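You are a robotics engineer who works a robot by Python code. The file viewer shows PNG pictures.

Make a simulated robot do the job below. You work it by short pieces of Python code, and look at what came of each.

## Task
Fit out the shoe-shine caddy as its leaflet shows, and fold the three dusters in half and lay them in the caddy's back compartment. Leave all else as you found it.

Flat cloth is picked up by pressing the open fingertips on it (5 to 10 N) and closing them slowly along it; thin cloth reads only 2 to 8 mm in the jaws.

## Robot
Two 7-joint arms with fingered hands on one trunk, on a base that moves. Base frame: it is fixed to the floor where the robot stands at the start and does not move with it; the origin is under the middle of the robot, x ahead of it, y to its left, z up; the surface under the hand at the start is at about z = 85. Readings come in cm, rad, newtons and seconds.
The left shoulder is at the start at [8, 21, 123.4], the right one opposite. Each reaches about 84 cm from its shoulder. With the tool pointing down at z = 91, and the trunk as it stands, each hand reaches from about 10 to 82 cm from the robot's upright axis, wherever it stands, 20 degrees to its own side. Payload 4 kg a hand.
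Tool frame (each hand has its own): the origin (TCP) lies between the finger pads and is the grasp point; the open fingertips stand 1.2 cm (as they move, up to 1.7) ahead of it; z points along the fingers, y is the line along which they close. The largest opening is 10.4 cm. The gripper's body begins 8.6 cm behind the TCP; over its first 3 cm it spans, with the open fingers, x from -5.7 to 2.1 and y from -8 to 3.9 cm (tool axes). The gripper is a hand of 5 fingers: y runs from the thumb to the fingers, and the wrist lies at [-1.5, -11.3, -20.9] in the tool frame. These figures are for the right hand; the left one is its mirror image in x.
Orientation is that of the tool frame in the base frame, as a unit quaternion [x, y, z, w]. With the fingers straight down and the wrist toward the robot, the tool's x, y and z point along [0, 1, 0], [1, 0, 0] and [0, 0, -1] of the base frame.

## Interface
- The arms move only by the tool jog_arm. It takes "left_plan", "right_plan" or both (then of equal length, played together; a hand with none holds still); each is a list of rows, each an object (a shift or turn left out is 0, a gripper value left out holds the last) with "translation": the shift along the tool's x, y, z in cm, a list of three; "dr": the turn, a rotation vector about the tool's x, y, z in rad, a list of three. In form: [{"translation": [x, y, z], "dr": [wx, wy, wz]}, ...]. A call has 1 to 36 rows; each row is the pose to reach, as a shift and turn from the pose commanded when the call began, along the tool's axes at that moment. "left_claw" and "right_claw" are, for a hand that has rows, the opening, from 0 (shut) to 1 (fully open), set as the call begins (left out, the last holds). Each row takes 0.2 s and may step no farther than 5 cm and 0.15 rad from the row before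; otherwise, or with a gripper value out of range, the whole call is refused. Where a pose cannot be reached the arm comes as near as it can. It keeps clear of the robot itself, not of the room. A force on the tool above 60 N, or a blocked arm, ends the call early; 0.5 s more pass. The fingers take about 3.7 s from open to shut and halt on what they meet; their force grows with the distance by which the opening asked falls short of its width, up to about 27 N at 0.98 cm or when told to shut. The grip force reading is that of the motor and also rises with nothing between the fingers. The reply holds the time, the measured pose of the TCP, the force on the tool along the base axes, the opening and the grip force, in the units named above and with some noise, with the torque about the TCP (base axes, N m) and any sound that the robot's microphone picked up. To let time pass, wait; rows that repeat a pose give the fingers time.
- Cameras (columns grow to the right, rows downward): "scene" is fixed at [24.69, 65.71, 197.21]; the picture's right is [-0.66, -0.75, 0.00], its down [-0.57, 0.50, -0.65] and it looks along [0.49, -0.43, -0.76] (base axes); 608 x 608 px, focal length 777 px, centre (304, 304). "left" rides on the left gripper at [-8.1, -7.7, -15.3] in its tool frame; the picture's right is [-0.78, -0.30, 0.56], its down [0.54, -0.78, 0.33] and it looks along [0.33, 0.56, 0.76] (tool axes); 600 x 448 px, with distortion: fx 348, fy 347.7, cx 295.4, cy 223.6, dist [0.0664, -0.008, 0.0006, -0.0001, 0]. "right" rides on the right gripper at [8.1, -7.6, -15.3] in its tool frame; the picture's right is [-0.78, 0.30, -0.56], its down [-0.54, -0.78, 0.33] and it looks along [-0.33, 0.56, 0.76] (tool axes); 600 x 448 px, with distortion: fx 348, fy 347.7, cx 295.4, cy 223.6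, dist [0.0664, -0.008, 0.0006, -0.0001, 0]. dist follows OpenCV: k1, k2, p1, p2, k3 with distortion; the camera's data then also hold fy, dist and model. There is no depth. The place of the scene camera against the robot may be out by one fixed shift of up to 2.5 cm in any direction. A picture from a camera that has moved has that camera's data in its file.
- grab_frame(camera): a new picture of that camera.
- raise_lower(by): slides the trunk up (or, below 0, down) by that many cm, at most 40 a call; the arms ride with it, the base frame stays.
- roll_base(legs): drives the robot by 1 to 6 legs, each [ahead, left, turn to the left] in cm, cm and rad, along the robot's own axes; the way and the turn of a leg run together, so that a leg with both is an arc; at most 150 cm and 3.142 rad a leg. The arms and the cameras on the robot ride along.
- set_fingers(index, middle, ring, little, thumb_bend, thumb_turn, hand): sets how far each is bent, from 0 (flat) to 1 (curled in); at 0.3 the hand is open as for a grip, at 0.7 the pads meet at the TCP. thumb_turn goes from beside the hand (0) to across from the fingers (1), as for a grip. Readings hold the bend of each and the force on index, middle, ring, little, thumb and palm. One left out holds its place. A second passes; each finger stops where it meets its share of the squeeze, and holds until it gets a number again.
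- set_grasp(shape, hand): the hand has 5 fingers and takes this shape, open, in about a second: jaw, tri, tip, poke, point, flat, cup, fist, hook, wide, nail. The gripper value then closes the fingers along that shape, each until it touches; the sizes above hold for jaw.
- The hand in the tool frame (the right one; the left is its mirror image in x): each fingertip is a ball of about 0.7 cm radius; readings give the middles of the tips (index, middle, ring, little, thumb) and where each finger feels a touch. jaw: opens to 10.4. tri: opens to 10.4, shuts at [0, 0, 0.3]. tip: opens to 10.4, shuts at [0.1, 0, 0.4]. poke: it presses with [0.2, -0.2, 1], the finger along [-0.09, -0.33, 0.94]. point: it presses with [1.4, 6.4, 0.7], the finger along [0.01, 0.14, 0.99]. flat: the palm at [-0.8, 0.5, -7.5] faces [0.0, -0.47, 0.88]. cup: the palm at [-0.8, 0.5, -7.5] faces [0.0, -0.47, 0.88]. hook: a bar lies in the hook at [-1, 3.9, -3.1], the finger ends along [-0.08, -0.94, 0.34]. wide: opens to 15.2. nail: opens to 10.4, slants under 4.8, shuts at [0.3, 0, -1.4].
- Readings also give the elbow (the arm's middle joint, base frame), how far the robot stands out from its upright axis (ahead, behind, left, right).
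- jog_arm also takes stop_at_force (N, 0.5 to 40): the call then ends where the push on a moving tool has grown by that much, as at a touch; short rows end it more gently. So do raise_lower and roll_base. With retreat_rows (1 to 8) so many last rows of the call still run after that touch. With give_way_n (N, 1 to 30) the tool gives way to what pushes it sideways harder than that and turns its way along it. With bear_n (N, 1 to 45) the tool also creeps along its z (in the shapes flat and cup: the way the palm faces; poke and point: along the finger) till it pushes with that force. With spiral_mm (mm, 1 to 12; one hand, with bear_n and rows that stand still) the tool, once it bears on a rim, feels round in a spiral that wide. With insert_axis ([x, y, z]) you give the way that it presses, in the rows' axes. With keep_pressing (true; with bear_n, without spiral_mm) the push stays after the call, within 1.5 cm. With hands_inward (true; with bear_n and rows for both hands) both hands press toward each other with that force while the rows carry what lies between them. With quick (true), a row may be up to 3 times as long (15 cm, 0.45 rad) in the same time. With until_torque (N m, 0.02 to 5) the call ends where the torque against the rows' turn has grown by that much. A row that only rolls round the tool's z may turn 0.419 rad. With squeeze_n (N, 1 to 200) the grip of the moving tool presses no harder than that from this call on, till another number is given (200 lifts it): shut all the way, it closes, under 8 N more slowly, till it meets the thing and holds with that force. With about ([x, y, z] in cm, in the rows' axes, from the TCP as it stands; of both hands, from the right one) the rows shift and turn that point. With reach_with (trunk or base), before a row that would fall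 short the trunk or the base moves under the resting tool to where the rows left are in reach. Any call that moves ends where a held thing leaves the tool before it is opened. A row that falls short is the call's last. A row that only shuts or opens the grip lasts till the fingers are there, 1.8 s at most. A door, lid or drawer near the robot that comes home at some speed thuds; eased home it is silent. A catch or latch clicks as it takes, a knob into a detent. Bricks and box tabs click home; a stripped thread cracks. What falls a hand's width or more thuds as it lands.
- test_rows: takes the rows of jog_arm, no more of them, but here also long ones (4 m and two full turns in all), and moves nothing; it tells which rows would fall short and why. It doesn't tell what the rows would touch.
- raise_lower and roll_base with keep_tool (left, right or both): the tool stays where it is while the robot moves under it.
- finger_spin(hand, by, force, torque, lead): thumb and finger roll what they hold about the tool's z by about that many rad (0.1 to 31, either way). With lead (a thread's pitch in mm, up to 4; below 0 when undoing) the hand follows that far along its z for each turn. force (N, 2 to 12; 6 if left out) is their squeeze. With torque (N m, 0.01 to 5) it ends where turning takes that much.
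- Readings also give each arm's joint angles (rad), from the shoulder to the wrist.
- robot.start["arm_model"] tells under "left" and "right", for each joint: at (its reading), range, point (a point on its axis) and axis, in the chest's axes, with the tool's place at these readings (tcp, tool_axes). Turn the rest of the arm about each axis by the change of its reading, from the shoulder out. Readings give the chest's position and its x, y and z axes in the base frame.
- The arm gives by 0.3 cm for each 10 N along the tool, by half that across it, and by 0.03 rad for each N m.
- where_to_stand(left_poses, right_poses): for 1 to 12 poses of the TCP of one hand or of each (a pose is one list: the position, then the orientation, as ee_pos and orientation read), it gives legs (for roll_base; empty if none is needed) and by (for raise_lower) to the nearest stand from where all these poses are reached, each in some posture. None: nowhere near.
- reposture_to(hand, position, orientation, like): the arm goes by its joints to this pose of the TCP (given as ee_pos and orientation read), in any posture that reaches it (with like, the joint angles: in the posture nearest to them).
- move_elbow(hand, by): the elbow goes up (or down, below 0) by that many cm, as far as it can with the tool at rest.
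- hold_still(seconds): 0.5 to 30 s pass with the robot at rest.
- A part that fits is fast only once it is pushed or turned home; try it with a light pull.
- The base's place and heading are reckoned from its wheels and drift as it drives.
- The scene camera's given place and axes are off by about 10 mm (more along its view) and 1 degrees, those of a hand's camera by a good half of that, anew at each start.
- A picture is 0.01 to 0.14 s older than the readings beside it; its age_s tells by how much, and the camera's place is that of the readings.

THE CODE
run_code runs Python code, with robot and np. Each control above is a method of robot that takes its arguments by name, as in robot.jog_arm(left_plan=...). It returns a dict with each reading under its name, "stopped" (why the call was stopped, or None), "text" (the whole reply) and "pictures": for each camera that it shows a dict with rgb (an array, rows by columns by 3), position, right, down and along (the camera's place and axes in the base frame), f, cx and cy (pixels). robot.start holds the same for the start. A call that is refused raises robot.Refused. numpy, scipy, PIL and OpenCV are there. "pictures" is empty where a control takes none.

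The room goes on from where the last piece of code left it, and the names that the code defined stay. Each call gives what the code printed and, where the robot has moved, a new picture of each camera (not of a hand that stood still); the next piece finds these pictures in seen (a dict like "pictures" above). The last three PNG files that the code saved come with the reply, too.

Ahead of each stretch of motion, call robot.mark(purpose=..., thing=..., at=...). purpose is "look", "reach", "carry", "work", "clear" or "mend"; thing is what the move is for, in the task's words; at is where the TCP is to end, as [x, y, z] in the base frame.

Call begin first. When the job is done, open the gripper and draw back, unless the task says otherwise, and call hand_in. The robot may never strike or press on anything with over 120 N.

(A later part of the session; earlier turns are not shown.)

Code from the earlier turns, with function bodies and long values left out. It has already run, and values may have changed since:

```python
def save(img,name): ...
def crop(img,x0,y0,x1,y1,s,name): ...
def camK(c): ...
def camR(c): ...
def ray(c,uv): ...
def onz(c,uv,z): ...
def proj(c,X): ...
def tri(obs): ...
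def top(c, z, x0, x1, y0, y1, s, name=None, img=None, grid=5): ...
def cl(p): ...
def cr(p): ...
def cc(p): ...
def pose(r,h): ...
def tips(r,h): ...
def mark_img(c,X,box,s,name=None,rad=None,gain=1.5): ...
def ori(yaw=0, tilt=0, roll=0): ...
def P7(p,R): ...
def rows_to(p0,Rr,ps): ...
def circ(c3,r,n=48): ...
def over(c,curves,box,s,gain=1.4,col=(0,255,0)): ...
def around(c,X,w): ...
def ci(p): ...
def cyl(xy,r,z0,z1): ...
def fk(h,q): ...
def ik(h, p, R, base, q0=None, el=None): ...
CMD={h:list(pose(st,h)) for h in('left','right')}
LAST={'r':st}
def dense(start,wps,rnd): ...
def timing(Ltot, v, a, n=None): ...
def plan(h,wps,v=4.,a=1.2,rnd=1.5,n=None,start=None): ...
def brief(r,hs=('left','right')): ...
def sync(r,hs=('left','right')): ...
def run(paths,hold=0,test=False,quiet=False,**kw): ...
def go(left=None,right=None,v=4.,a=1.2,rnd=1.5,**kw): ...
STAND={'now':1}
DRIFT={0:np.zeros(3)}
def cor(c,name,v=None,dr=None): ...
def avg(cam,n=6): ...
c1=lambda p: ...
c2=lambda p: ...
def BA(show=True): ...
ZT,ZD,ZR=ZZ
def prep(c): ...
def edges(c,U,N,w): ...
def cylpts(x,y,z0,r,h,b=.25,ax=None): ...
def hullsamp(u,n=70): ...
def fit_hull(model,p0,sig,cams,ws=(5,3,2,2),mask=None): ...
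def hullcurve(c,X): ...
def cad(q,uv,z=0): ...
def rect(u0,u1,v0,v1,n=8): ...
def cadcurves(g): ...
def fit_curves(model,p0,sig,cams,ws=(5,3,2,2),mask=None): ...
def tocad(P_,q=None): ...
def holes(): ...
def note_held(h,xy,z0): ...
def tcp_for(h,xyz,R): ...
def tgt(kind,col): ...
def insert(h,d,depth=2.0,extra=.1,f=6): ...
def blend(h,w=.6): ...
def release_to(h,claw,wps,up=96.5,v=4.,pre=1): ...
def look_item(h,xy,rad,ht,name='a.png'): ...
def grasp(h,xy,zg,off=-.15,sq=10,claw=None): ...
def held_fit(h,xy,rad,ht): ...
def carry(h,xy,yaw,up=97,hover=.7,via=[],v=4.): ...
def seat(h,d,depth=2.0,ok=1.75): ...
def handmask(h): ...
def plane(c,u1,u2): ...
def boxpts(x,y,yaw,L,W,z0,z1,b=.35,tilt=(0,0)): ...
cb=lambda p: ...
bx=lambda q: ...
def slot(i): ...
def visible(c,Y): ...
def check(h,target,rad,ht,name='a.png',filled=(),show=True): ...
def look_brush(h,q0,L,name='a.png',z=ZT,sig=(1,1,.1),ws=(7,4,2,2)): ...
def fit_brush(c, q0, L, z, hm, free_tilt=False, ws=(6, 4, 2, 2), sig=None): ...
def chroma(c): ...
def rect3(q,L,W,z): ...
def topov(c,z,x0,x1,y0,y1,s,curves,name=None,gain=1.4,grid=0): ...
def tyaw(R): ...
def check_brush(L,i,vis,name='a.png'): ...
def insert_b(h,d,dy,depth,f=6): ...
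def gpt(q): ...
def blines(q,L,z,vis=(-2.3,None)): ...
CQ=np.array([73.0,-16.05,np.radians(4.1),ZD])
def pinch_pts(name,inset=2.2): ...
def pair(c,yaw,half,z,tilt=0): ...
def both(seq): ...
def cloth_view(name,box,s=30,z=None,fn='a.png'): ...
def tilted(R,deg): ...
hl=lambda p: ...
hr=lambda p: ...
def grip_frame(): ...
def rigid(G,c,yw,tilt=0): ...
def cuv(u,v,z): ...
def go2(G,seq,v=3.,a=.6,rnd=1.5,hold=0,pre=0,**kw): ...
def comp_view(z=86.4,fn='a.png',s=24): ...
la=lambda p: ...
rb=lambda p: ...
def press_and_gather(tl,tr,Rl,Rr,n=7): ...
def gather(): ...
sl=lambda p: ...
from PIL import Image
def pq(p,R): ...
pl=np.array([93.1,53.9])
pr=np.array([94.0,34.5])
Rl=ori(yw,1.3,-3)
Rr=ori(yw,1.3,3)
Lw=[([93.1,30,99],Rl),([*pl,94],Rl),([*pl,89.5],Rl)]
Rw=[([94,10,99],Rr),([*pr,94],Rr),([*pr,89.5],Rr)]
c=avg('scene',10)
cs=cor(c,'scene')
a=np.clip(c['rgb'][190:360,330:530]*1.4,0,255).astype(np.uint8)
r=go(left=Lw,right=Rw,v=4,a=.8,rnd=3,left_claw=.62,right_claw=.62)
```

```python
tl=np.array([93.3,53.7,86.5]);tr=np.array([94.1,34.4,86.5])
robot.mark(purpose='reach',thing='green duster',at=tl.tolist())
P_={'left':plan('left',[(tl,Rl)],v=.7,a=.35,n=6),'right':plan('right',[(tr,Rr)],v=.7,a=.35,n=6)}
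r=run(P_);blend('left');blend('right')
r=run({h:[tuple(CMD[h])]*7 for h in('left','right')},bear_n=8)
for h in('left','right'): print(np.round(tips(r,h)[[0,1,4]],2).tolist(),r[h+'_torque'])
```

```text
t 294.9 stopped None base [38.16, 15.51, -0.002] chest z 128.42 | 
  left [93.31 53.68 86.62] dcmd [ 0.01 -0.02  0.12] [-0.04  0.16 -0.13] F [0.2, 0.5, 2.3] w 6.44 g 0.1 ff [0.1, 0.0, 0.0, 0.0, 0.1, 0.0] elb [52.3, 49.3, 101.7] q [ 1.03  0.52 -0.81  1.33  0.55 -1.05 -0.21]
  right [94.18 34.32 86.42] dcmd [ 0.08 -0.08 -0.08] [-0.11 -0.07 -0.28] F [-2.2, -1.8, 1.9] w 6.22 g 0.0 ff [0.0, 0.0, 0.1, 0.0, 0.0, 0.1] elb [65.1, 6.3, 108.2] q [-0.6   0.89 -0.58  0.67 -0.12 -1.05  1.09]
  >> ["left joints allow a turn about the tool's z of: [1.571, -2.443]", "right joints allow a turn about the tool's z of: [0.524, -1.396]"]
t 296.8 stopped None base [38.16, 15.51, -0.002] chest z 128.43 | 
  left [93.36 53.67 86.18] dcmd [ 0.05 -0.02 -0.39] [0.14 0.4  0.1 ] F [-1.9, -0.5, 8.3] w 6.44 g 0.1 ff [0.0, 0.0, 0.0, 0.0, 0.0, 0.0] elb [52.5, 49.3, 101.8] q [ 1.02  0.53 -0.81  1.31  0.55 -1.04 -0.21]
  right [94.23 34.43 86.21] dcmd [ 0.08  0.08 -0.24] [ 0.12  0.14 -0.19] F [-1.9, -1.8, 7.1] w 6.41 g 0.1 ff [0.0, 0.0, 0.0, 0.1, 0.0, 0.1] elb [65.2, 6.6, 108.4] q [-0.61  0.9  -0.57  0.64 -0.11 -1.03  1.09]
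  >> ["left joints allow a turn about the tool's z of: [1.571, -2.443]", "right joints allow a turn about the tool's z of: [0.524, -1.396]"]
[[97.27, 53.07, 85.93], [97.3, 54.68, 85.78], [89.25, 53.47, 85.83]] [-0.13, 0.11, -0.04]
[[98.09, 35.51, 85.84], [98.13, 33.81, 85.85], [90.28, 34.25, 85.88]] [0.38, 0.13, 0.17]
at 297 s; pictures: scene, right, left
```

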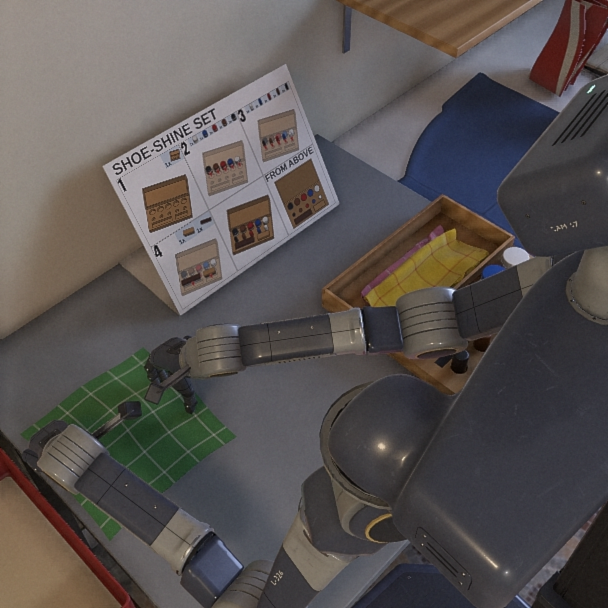

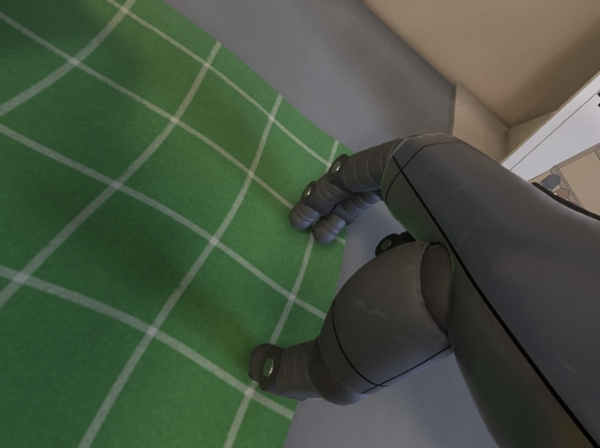

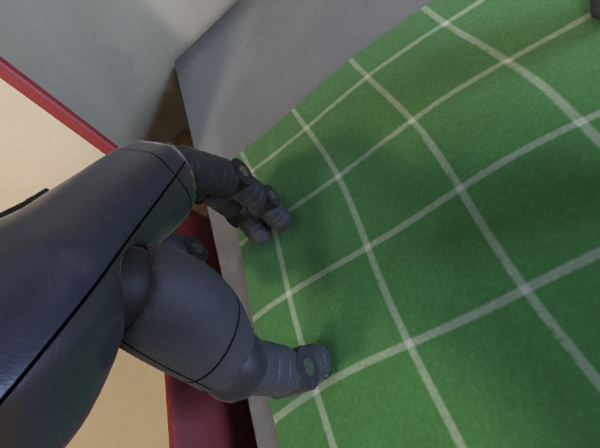

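```python
r=run({h:[tuple(CMD[h])]*12 for h in('left','right')},bear_n=7,left_claw=0,right_claw=0,squeeze_n=15)
for h in('left','right'): print(np.round(tips(r,h)[[0,1,4]],2).tolist(),r[h+'_torque'])
c=avg('scene',4)
a=np.clip(c['rgb'][320:560,0:260]*1.4,0,255).astype(np.uint8)
Image.fromarray(a).resize((1040,960),Image.BICUBIC).save('s.png')
```

```text
t 302.1 stopped None base [38.16, 15.51, -0.002] chest z 128.43 | 
  left [93.36 53.54 86.08] dcmd [ 0.   -0.13 -0.1 ] [ 0.02 -0.65 -0.15] F [-1.1, -2.8, 7.9] w 0.5 g 15.3 ff [0.0, 0.0, 0.0, 0.0, 0.0, 0.1] elb [52.3, 49.1, 101.6] q [ 1.02  0.52 -0.81  1.31  0.55 -1.03 -0.22]
  right [94.22 34.51 86.  ] dcmd [-0.01  0.08 -0.21] [ 0.17 -0.49  0.15] F [0.0, 0.4, 6.9] w 0.34 g 15.1 ff [0.0, 0.0, 0.0, 0.0, 0.0, 0.1] elb [65.1, 6.6, 108.3] q [-0.61  0.89 -0.58  0.63 -0.12 -1.02  1.1 ]
  >> ["left joints allow a turn about the tool's z of: [1.571, -2.443]", "right joints allow a turn about the tool's z of: [0.524, -1.396]"]
[[93.15, 52.73, 85.89], [93.37, 54.53, 85.97], [91.92, 53.48, 85.86]] [-0.04, 0.09, -0.06]
[[93.75, 35.29, 85.9], [94.55, 33.6, 86.03], [93.44, 34.37, 85.94]] [0.21, 0.13, 0.23]
at 302 s; pictures: scene, right, left, s.png
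```

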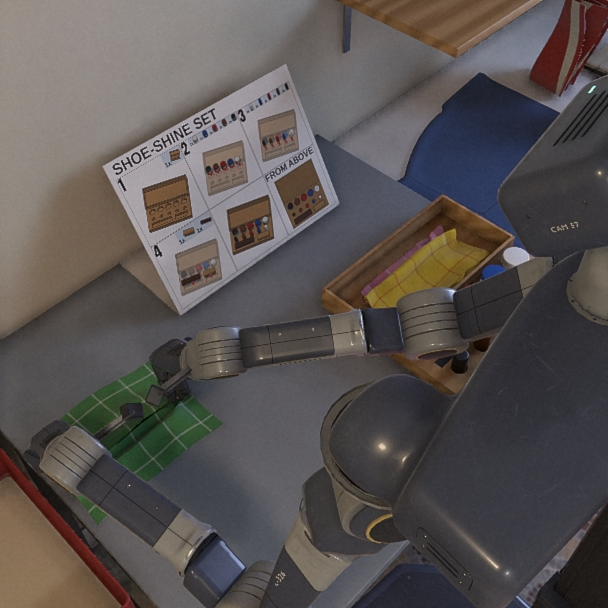

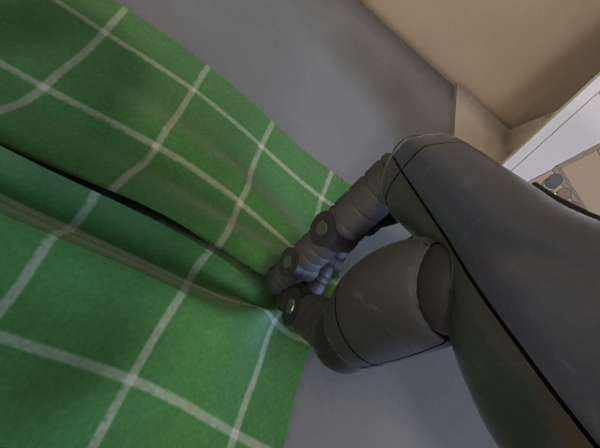

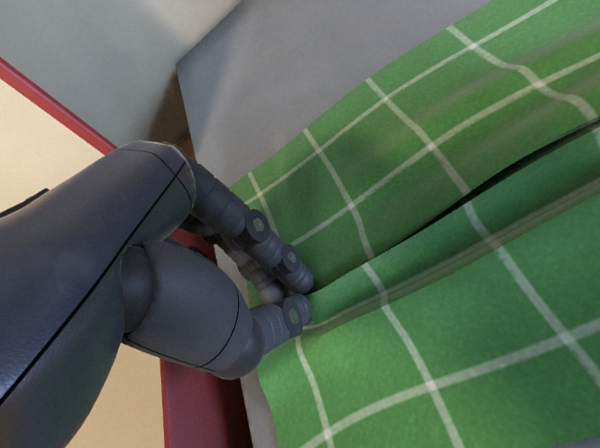

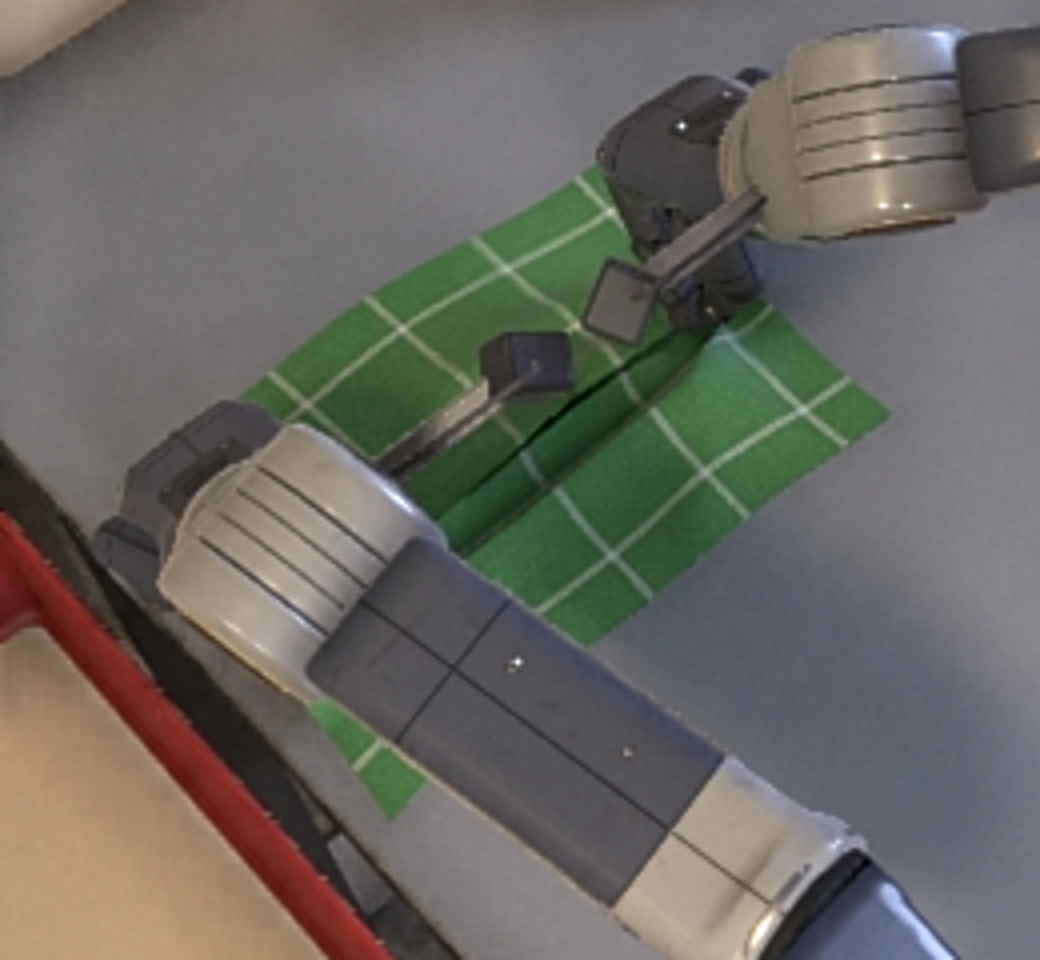

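```python
cl=avg('left',6);cr=avg('right',6)
a=np.clip(cl['rgb'][60:400,260:600]*1.5,0,255).astype(np.uint8);b=np.clip(cr['rgb'][40:380,0:340]*1.9,0,255).astype(np.uint8)
Image.fromarray(a).resize((1020,1020),Image.BICUBIC).save('l.png');Image.fromarray(b).resize((1020,1020),Image.BICUBIC).save('r.png')
cloth_view('green',(78,110,28,62),s=20,z=86)
```

```text
at 302 s; pictures: l.png, r.png, a.png
```

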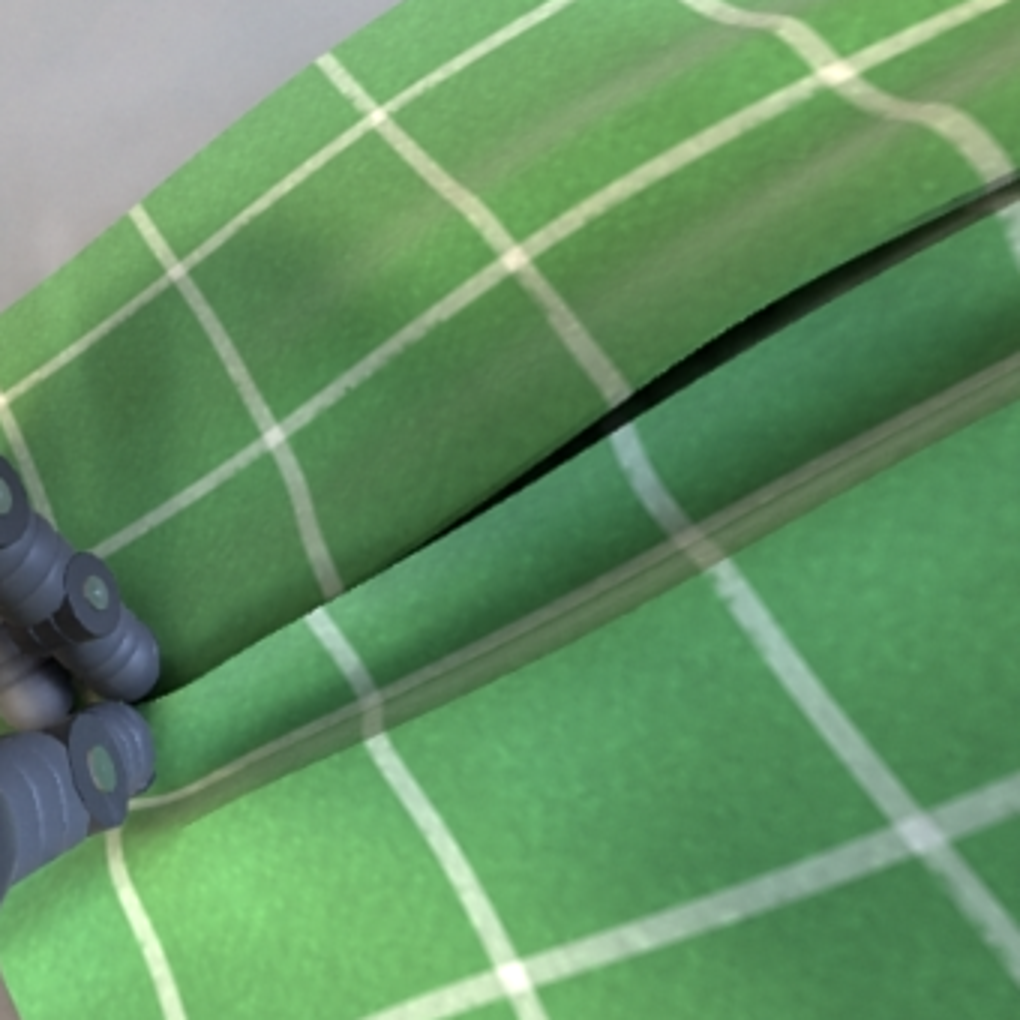

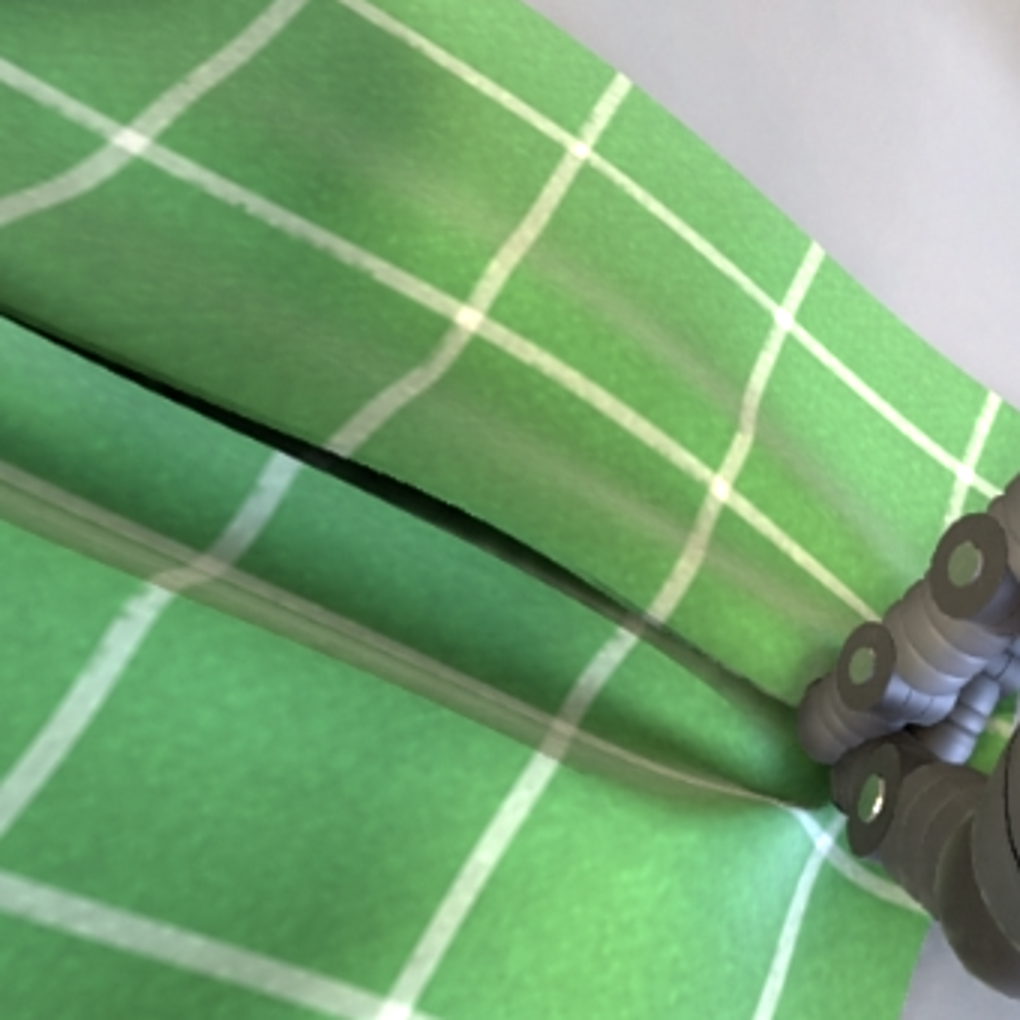

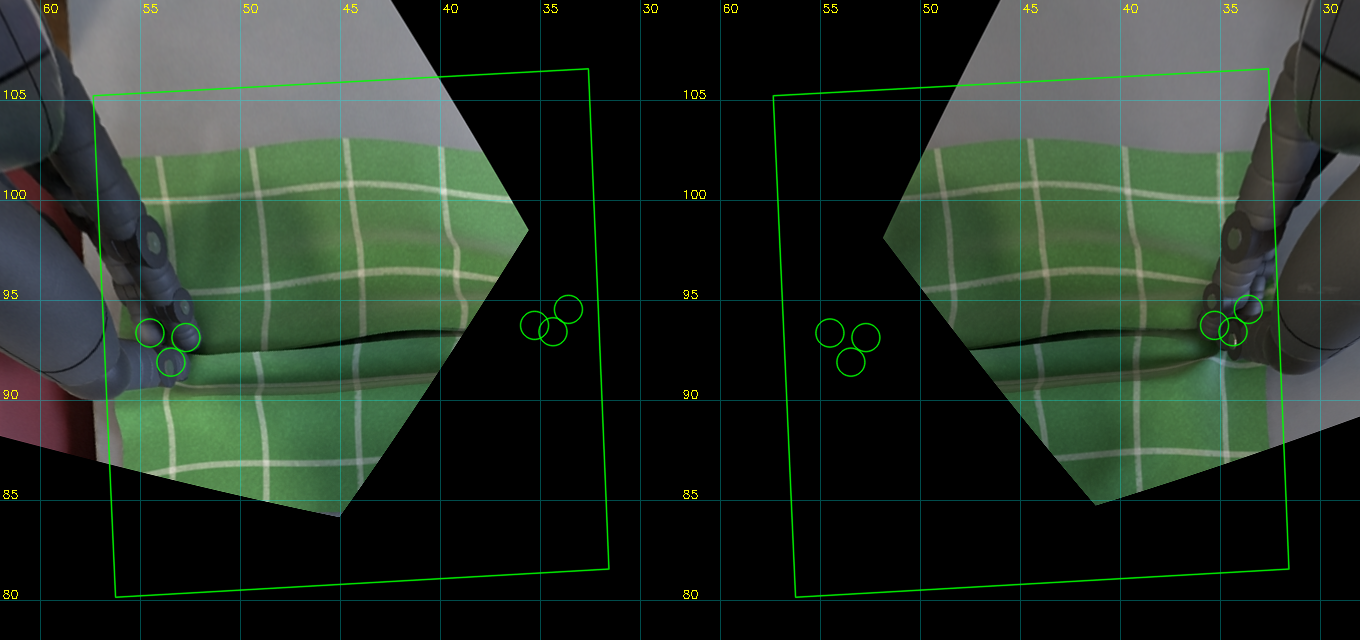

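```python
CL=cor(cl,'left');CR=cor(cr,'right')
fl=lambda p:np.array([260+(p[0]+.5)/3-.5,60+(p[1]+.5)/3-.5]);fr_=lambda p:np.array([(p[0]+.5)/3-.5,40+(p[1]+.5)/3-.5])
for n,a,b in[('far edge',(325,62),(622,76)),('far1',(378,117),(581,151)),('far2',(514,259),(468,319)),('dark top',(624,397),(338,450)),('dark bot',(618,428),(290,455)),('mid',(660,505),(245,530)),('near2',(700,548),(200,572)),('near2b',(725,585),(150,595)),('near1',(920,833),(-25,858)),('39 far2',(835,73),(720,488)),('39 top',(1003,175),(655,618)),('39 bot',(1010,207),(628,635))]:
    X,e=tri([(CL,fl(a)),(CR,fr_(b))]);print(n,np.round(X,2),e)
print(CL['position'],CR['position'])
```

```text
far edge [103.59  44.7   85.46] [0.05, 0.05]
far1 [101.65  44.41  85.14] [0.01, 0.01]
far2 [96.88 43.88 85.27] [0.02, 0.02]
dark top [93.31 43.82 85.91] [0.01, 0.01]
dark bot [92.76 44.15 86.19] [0.0, 0.0]
mid [91.98 44.16 85.02] [0.03, 0.03]
near2 [91.03 44.11 85.44] [0.05, 0.05]
near2b [90.28 44.18 86.05] [0.08, 0.08]
near1 [87.24 43.89 84.49] [0.14, 0.14]
39 far2 [96.74 38.98 85.44] [0.0, 0.0]
39 top [93.61 38.88 86.02] [0.01, 0.01]
39 bot [93.13 39.1  86.05] [0.0, 0.0]
[ 85.41  45.72 101.02] [ 86.07  40.75 100.74]
at 302 s; pictures: none, as the robot has not moved
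```

```python
G=grip_frame();c0=G[0];print(c0,np.degrees(G[1]))
robot.mark(purpose='work',thing='green duster (fold in half)',at=[c0[0],c0[1],103])
r=go2(G,[(c0+[0,0,4],G[1]),(np.array([c0[0]-.3,c0[1]-1,103]),G[1])],v=1.5,a=.3,rnd=1.)
c=avg('scene',4)
a=np.clip(c['rgb'][280:560,0:280]*1.4,0,255).astype(np.uint8)
Image.fromarray(a).resize((1000,1000),Image.BICUBIC).save('s.png')
```

```text
[93.79 44.02 86.04] 2.5875389959732895
t 303.5 stopped stopped in row 6 (right hand): the held thing left the tool; the commanded pose is now the measured one base [38.17, 15.51, -0.002] chest z 128.42 | 
  left [93.33 53.63 89.55] dcmd [  0.27   1.09 -13.49] [-0.01  0.17  0.16] F [0.2, 0.1, -1.8] w 0.34 g 14.7 ff [0.0, 0.0, 0.1, 0.0, 0.0, 0.0] elb [52.7, 49.7, 102.0] q [ 1.02  0.55 -0.79  1.4   0.55 -1.13 -0.17]
  right [94.24 34.39 89.49] dcmd [  0.32   0.88 -13.47] [-0.33  0.16 -0.08] F [-0.2, -1.4, -1.6] w 0.0 g 0.0 ff [0.0, 0.0, 0.1, 0.0, 0.1, 0.0] elb [65.5, 6.2, 108.4] q [-0.58  0.9  -0.56  0.75 -0.11 -1.14  1.04]
  >> ["left joints allow a turn about the tool's z of: [1.745, -2.618]", "right joints allow a turn about the tool's z of: [0.524, -1.571]", 'stopped in row 6 (right hand): the held thing left the tool; the commanded pose is now the measured one']
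at 304 s; pictures: scene, right, left, s.png
```

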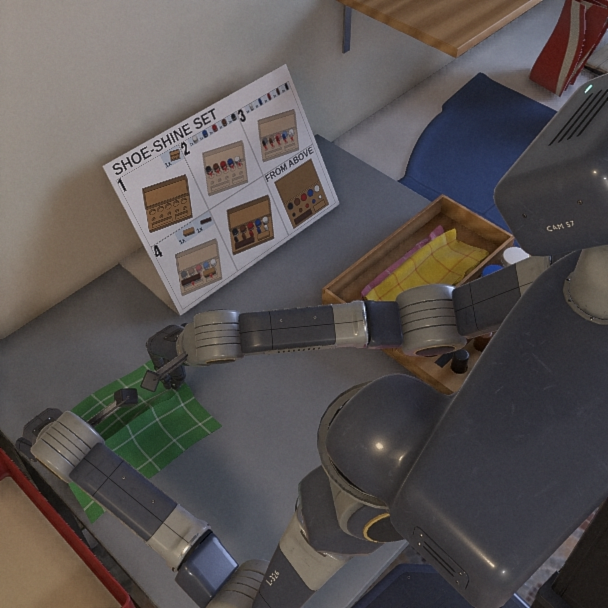

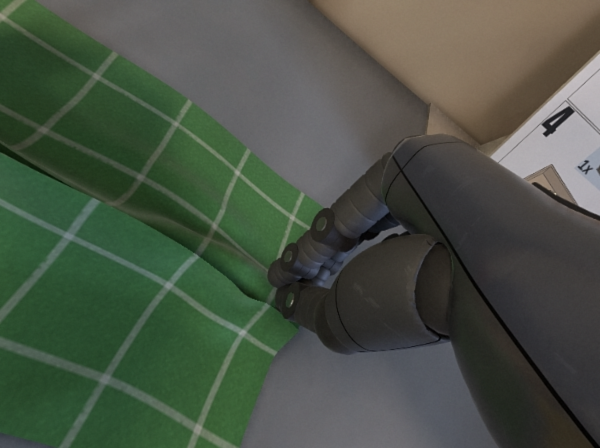

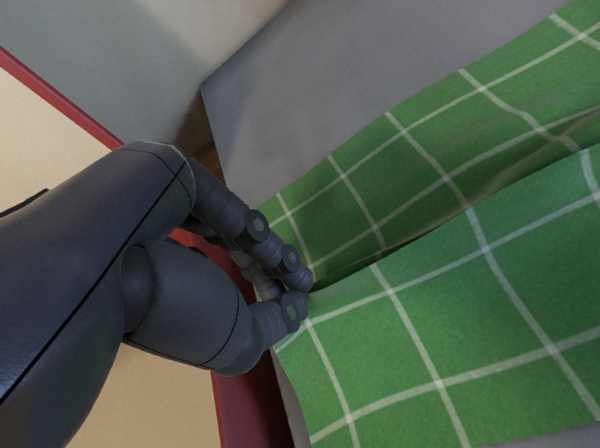

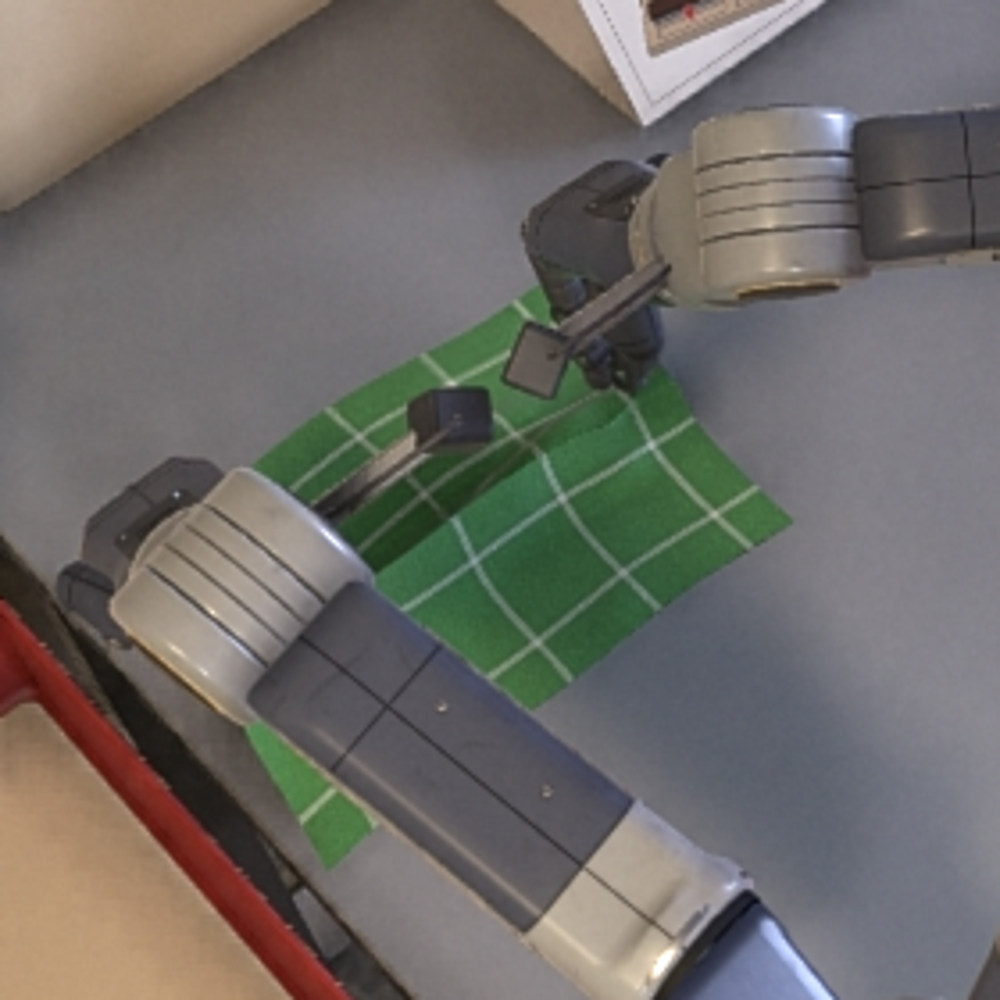

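```python
cl=avg('left',6);cr=avg('right',6)
a=np.clip(cl['rgb'][60:448,212:600]*1.5,0,255).astype(np.uint8);b=np.clip(cr['rgb'][40:448,0:388]*1.9,0,255).astype(np.uint8)
Image.fromarray(a).resize((388*3,388*3),Image.BICUBIC).save('l.png');Image.fromarray(b).resize((388*3,408*3),Image.BICUBIC).save('r.png')
r=LAST['r']
for h in('left','right'): print(np.round(tips(r,h)[[0,1,4]],2).tolist(),r[h+'_torque'])
```

```text
[[93.12, 52.82, 89.36], [93.15, 54.47, 89.38], [92.06, 53.6, 89.51]] [-0.13, -0.11, -0.21]
[[93.95, 35.2, 89.24], [94.73, 33.54, 89.21], [93.34, 34.14, 89.31]] [0.19, -0.12, 0.2]
at 304 s; pictures: l.png, r.png
```

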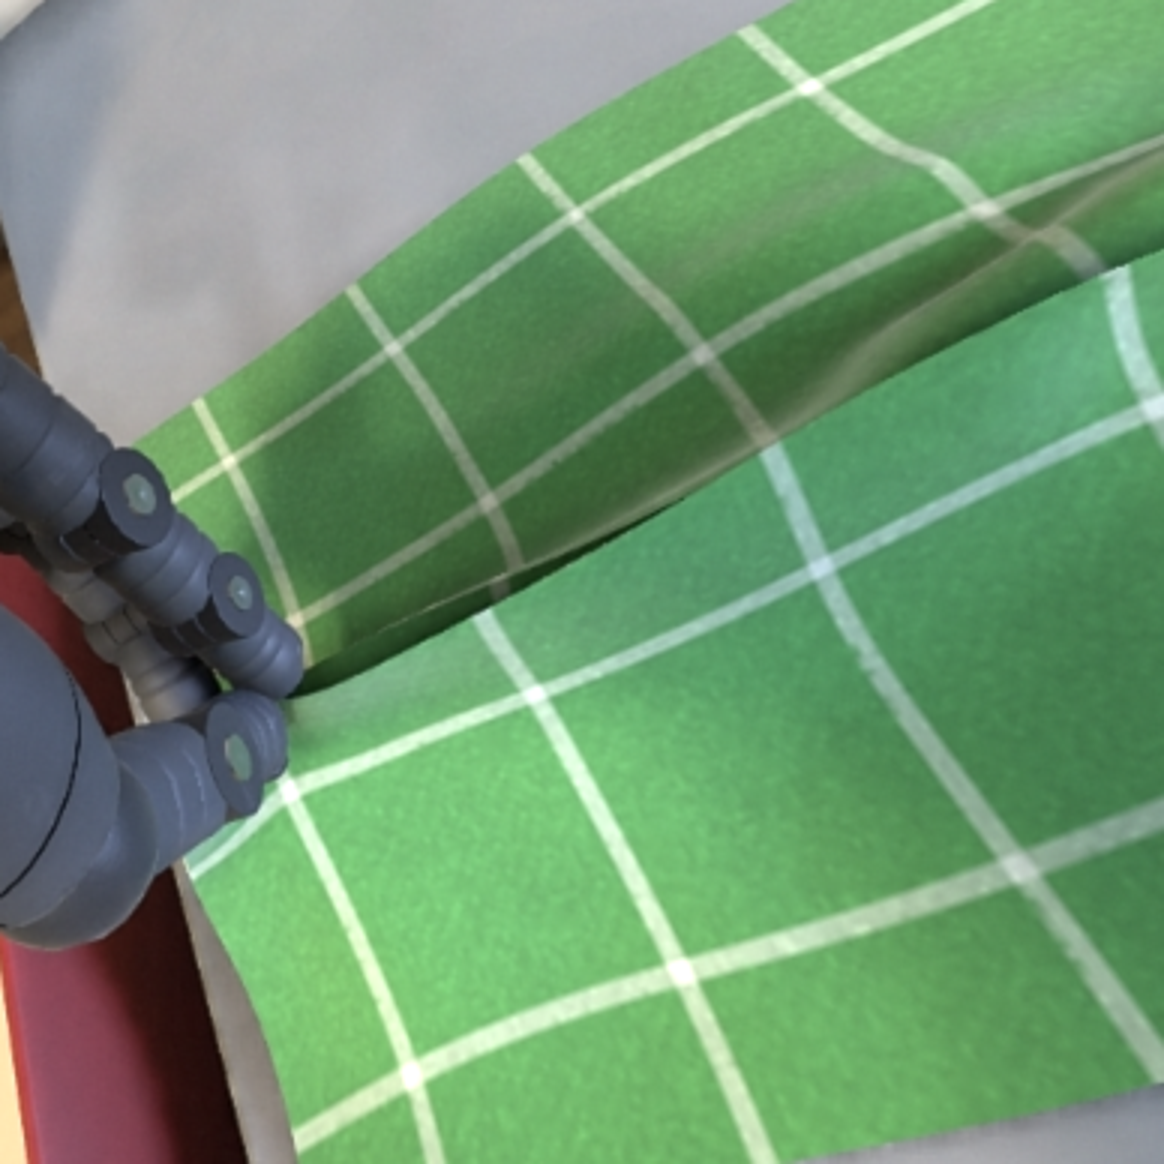

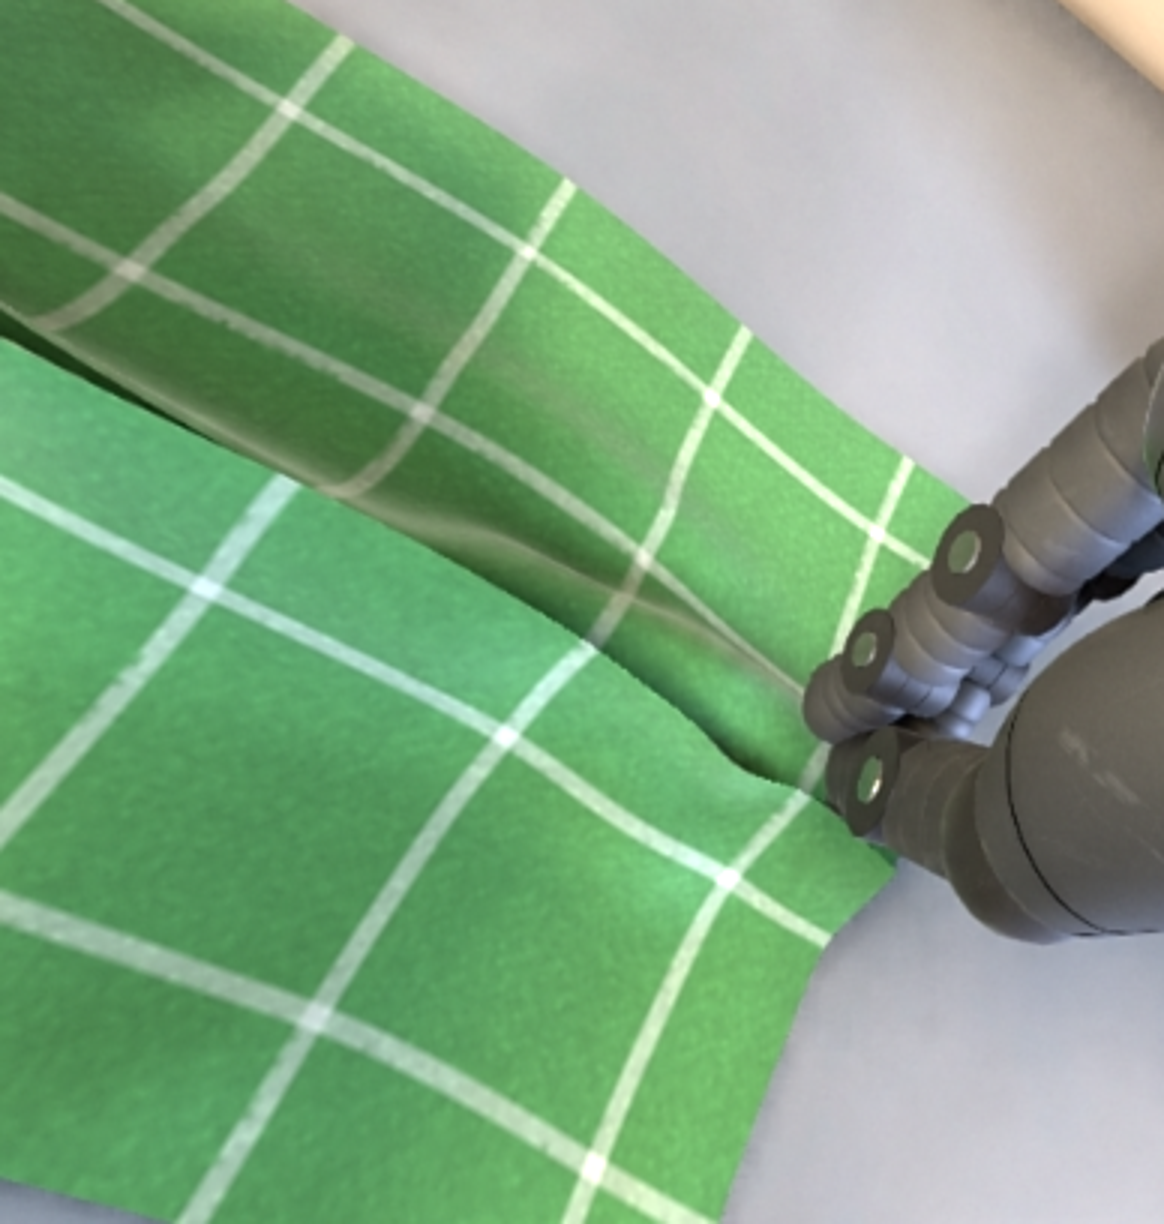

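```python
CL=cor(cl,'left');CR=cor(cr,'right')
fl=lambda p:np.array([212+(p[0]+.5)/3-.5,60+(p[1]+.5)/3-.5])
for n,a,b in[('L2 far1',(393,348),(289,108)),('L3 far1',(576,215),(529,251)),('L4 far1',(811,87),(712,398)),('L2 far2',(488,504),(128,270)),('L3 far2',(703,354),(423,411)),('L4 far2',(988,210),(645,558)),('L3 top',(772,447),(285,480)),('L4 top',(1115,268),(592,645)),('L3 near2',(821,568),(205,588)),('L4 near2',(1152,405),(506,736)),('L4 kink',(1035,237),(622,597)),('L2 kink',(512,577),(45,325))]:
    X,e=tri([(CL,fl(a)),(CR,fr_(b))]);print(n,np.round(X,2),e)
cs=cor(avg('scene',6),'scene')
fs=lambda p:np.array([(p[0]+.5)*.28-.5,280+(p[1]+.5)*.28-.5])
for n,a,b in[('L5 near2',(652,445),(727,877)),('L5 near1',(716,515),(594,1166)),('L4 near1',(624,574),(316,1017)),('L4 near2',(562,497),(506,736)),('L3 near2',(475,563),(205,588)),('L5 top',(625,395),(803,792))]:
    X,e=tri([(cs,fs(a)),(CR,fr_(b))]);print(n,np.round(X,2),e)
for z in (85.4,86,87,88):
    print(z,np.round(onz(CR,np.array([fr_(p) for p in[(877,533),(825,715),(803,792),(727,877),(594,1166)]]),z)[:,:2],1).tolist())
    print(z,np.round(onz(CL,np.array([fl(p) for p in[(230,461),(295,625),(290,790),(412,1076)]]),z)[:,:2],1).tolist())
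```

```text
L2 far1 [101.15  49.31  85.19] [0.0, 0.0]
L3 far1 [101.64  44.42  85.25] [0.02, 0.02]
L4 far1 [101.12  39.59  85.4 ] [0.02, 0.02]
L2 far2 [96.36 48.87 85.02] [0.0, 0.0]
L3 far2 [96.9  43.9  85.34] [0.02, 0.02]
L4 far2 [96.64 39.01 85.55] [0.05, 0.05]
L3 top [93.06 44.15 88.36] [0.01, 0.01]
L4 top [93.6  39.19 87.59] [0.02, 0.02]
L3 near2 [91.83 44.36 86.23] [0.02, 0.02]
L4 near2 [92.2  39.44 85.81] [0.0, 0.0]
L4 kink [95.38 39.05 86.16] [0.01, 0.01]
L2 kink [94.88 49.14 84.59] [0.04, 0.04]
L5 near2 [91.82 34.84 86.3 ] [0.11, 0.11]
L5 near1 [87.28 34.65 85.52] [0.09, 0.09]
L4 near1 [87.52 39.51 85.69] [0.01, 0.01]
L4 near2 [91.81 39.57 87.1 ] [0.05, 0.05]
L3 near2 [91.78 44.33 86.69] [0.09, 0.09]
L5 top [92.34 35.39 90.15] [0.26, 0.26]
85.4 [[100.7, 34.8], [96.0, 34.1], [94.3, 33.9], [92.1, 34.7], [87.3, 34.7]]
85.4 [[100.6, 54.1], [95.7, 53.7], [92.5, 54.9], [87.1, 54.2]]
86 [[100.2, 34.9], [95.6, 34.4], [94.0, 34.2], [91.9, 34.9], [87.2, 34.9]]
86 [[100.1, 53.8], [95.4, 53.5], [92.2, 54.6], [87.0, 53.9]]
87 [[99.4, 35.3], [95.1, 34.7], [93.6, 34.5], [91.6, 35.2], [87.2, 35.2]]
87 [[99.3, 53.4], [94.9, 53.1], [91.9, 54.2], [87.0, 53.5]]
88 [[98.7, 35.6], [94.6, 35.1], [93.1, 34.9], [91.3, 35.5], [87.1, 35.5]]
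88 [[98.5, 52.9], [94.4, 52.6], [91.5, 53.7], [86.9, 53.0]]
at 304 s; pictures: none, as the robot has not moved
```

```python
robot.mark(purpose='mend',thing='green duster',at=[92.95,53.7,86.2])
tl=np.array([92.9,53.7,86.9]);tr=np.array([93.4,34.5,86.9])
P_={'left':[tuple(CMD['left'])]*3+plan('left',[(tl,Rl)],v=.6,a=.35,n=6),'right':[tuple(CMD['right'])]*3+plan('right',[(tr,Rr)],v=.6,a=.35,n=6)}
r=run(P_,left_claw=.42,right_claw=.42);blend('left');blend('right')
for h in('left','right'): print(np.round(tips(r,h)[[0,1,4]],2).tolist())
cloth_view('green',(78,110,28,62),s=20,z=85.6)
```

```text
t 307.1 stopped None base [38.16, 15.51, -0.002] chest z 128.42 | 
  left [92.88 53.68 86.87] dcmd [-0.02 -0.02 -0.03] [0.13 0.   0.04] F [0.7, -0.4, -0.2] w 4.42 g 0.1 ff [0.1, 0.0, 0.0, 0.0, 0.0, 0.1] elb [52.0, 48.8, 101.5] q [ 1.03  0.5  -0.79  1.35  0.54 -1.07 -0.22]
  right [93.4  34.52 86.91] dcmd [0.   0.02 0.01] [-0.11 -0.07 -0.36] F [-0.8, -0.7, 0.9] w 4.34 g 0.0 ff [0.0, 0.0, 0.1, 0.0, 0.0, 0.0] elb [64.8, 6.2, 107.8] q [-0.6   0.87 -0.57  0.71 -0.13 -1.09  1.09]
  >> ["left joints allow a turn about the tool's z of: [1.571, -2.618]", "right joints allow a turn about the tool's z of: [0.524, -1.571]"]
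[[95.83, 52.91, 86.61], [95.67, 54.68, 86.45], [89.88, 53.54, 86.5]]
[[96.29, 35.62, 86.71], [96.31, 33.75, 86.52], [90.39, 34.38, 86.57]]
at 307 s; pictures: scene, right, left, a.png
```

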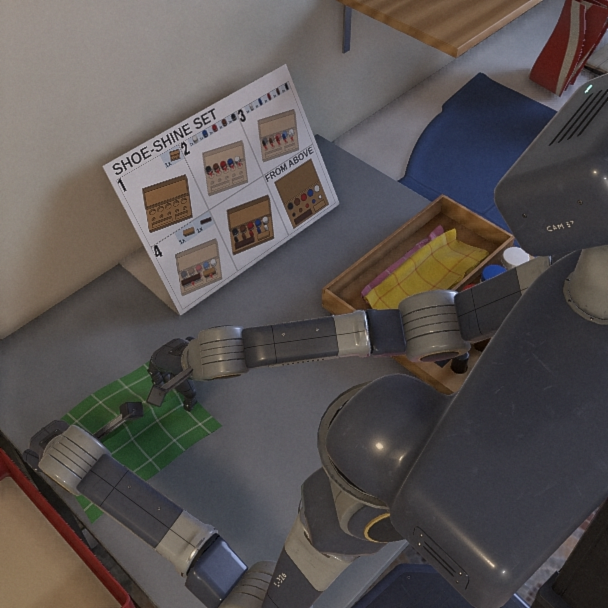

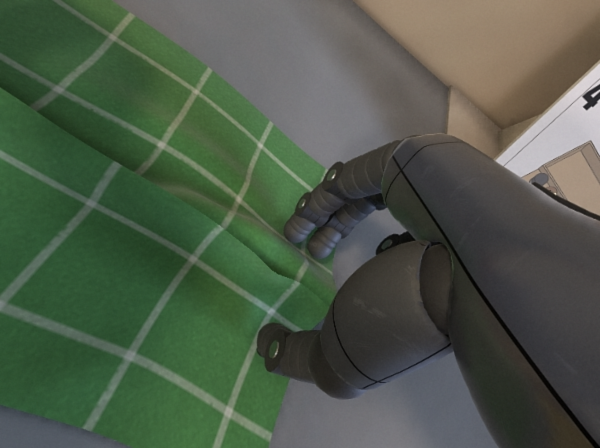

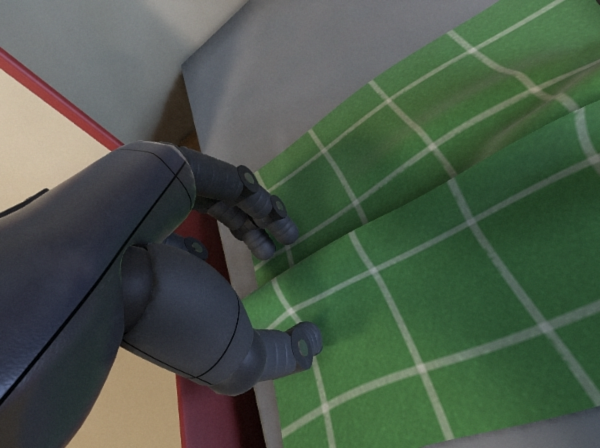

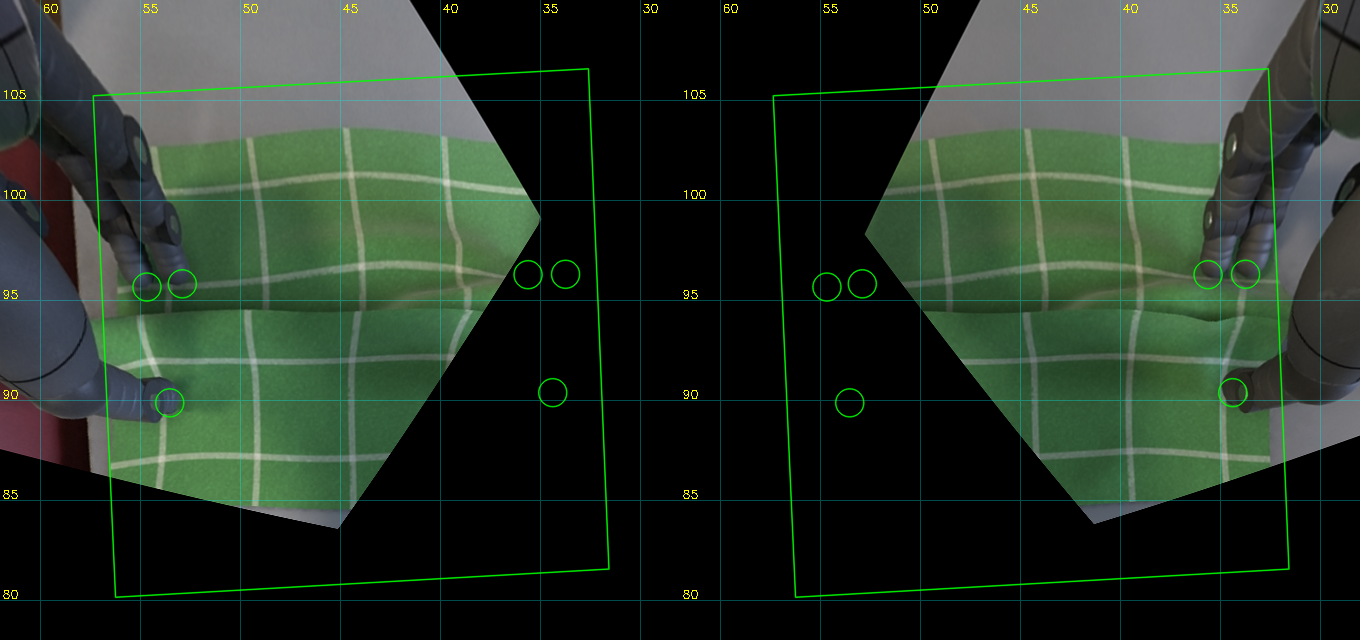

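```python
robot.mark(purpose='mend',thing='green duster',at=[92.95,53.7,86.2])
T={'left':np.array([93.0,53.7,86.45]),'right':np.array([93.5,34.5,86.45])}
r=run({h:plan(h,[(T[h],CMD[h][1])],v=.3,a=.3,n=2)+[(T[h],CMD[h][1])]*4 for h in T},bear_n=6)
r=run({h:[tuple(CMD[h])]*11 for h in T},bear_n=6,left_claw=1,right_claw=1)
for h in('left','right'): print(np.round(tips(r,h)[[0,1,4]],2).tolist())
cloth_view('green',(78,110,28,62),s=20,z=85.5)
```

```text
t 308.7 stopped None base [38.16, 15.51, -0.002] chest z 128.43 | 
  left [92.97 53.7  86.23] dcmd [-0.03  0.   -0.22] [0.13 0.08 0.01] F [-0.3, 0.3, 6.7] w 4.34 g 0.1 ff [0.0, 0.1, 0.0, 0.0, 0.0, 0.0] elb [52.2, 48.8, 101.5] q [ 1.02  0.5  -0.79  1.32  0.54 -1.04 -0.23]
  right [93.49 34.56 86.21] dcmd [-0.01  0.06 -0.24] [0.03 0.05 0.02] F [-1.4, -1.8, 6.6] w 4.42 g 0.0 ff [0.0, 0.0, 0.0, 0.0, 0.0, 0.0] elb [64.8, 6.4, 108.0] q [-0.61  0.88 -0.57  0.67 -0.13 -1.05  1.09]
  >> ["left joints allow a turn about the tool's z of: [1.571, -2.443]", "right joints allow a turn about the tool's z of: [0.524, -1.396]"]
t 316.2 stopped None base [38.16, 15.51, -0.002] chest z 128.42 | 
  left [93.04 53.68 86.03] dcmd [ 0.07 -0.02 -0.2 ] [-0.16 -0.17  0.  ] F [0.9, -0.9, 5.1] w 9.44 g 0.0 ff [0.0, 0.0, 0.0, 0.0, 0.0, 0.0] elb [52.1, 48.7, 101.4] q [ 1.02  0.5  -0.78  1.32  0.54 -1.04 -0.23]
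  right [93.62 34.65 86.03] dcmd [ 0.13  0.09 -0.18] [ 0.33 -0.15 -0.  ] F [0.6, 0.8, 6.5] w 9.86 g 0.0 ff [0.1, 0.0, 0.1, 0.0, 0.1, 0.1] elb [64.8, 6.4, 108.0] q [-0.61  0.88 -0.56  0.66 -0.13 -1.04  1.1 ]
  >> ["left joints allow a turn about the tool's z of: [1.571, -2.443]", "right joints allow a turn about the tool's z of: [0.524, -1.396]"]
[[98.85, 53.07, 85.95], [98.88, 54.85, 85.74], [87.38, 53.41, 85.8]]
[[99.4, 35.75, 86.04], [99.55, 34.06, 85.85], [87.72, 34.32, 85.67]]
at 318 s; pictures: scene, right, left, a.png
```

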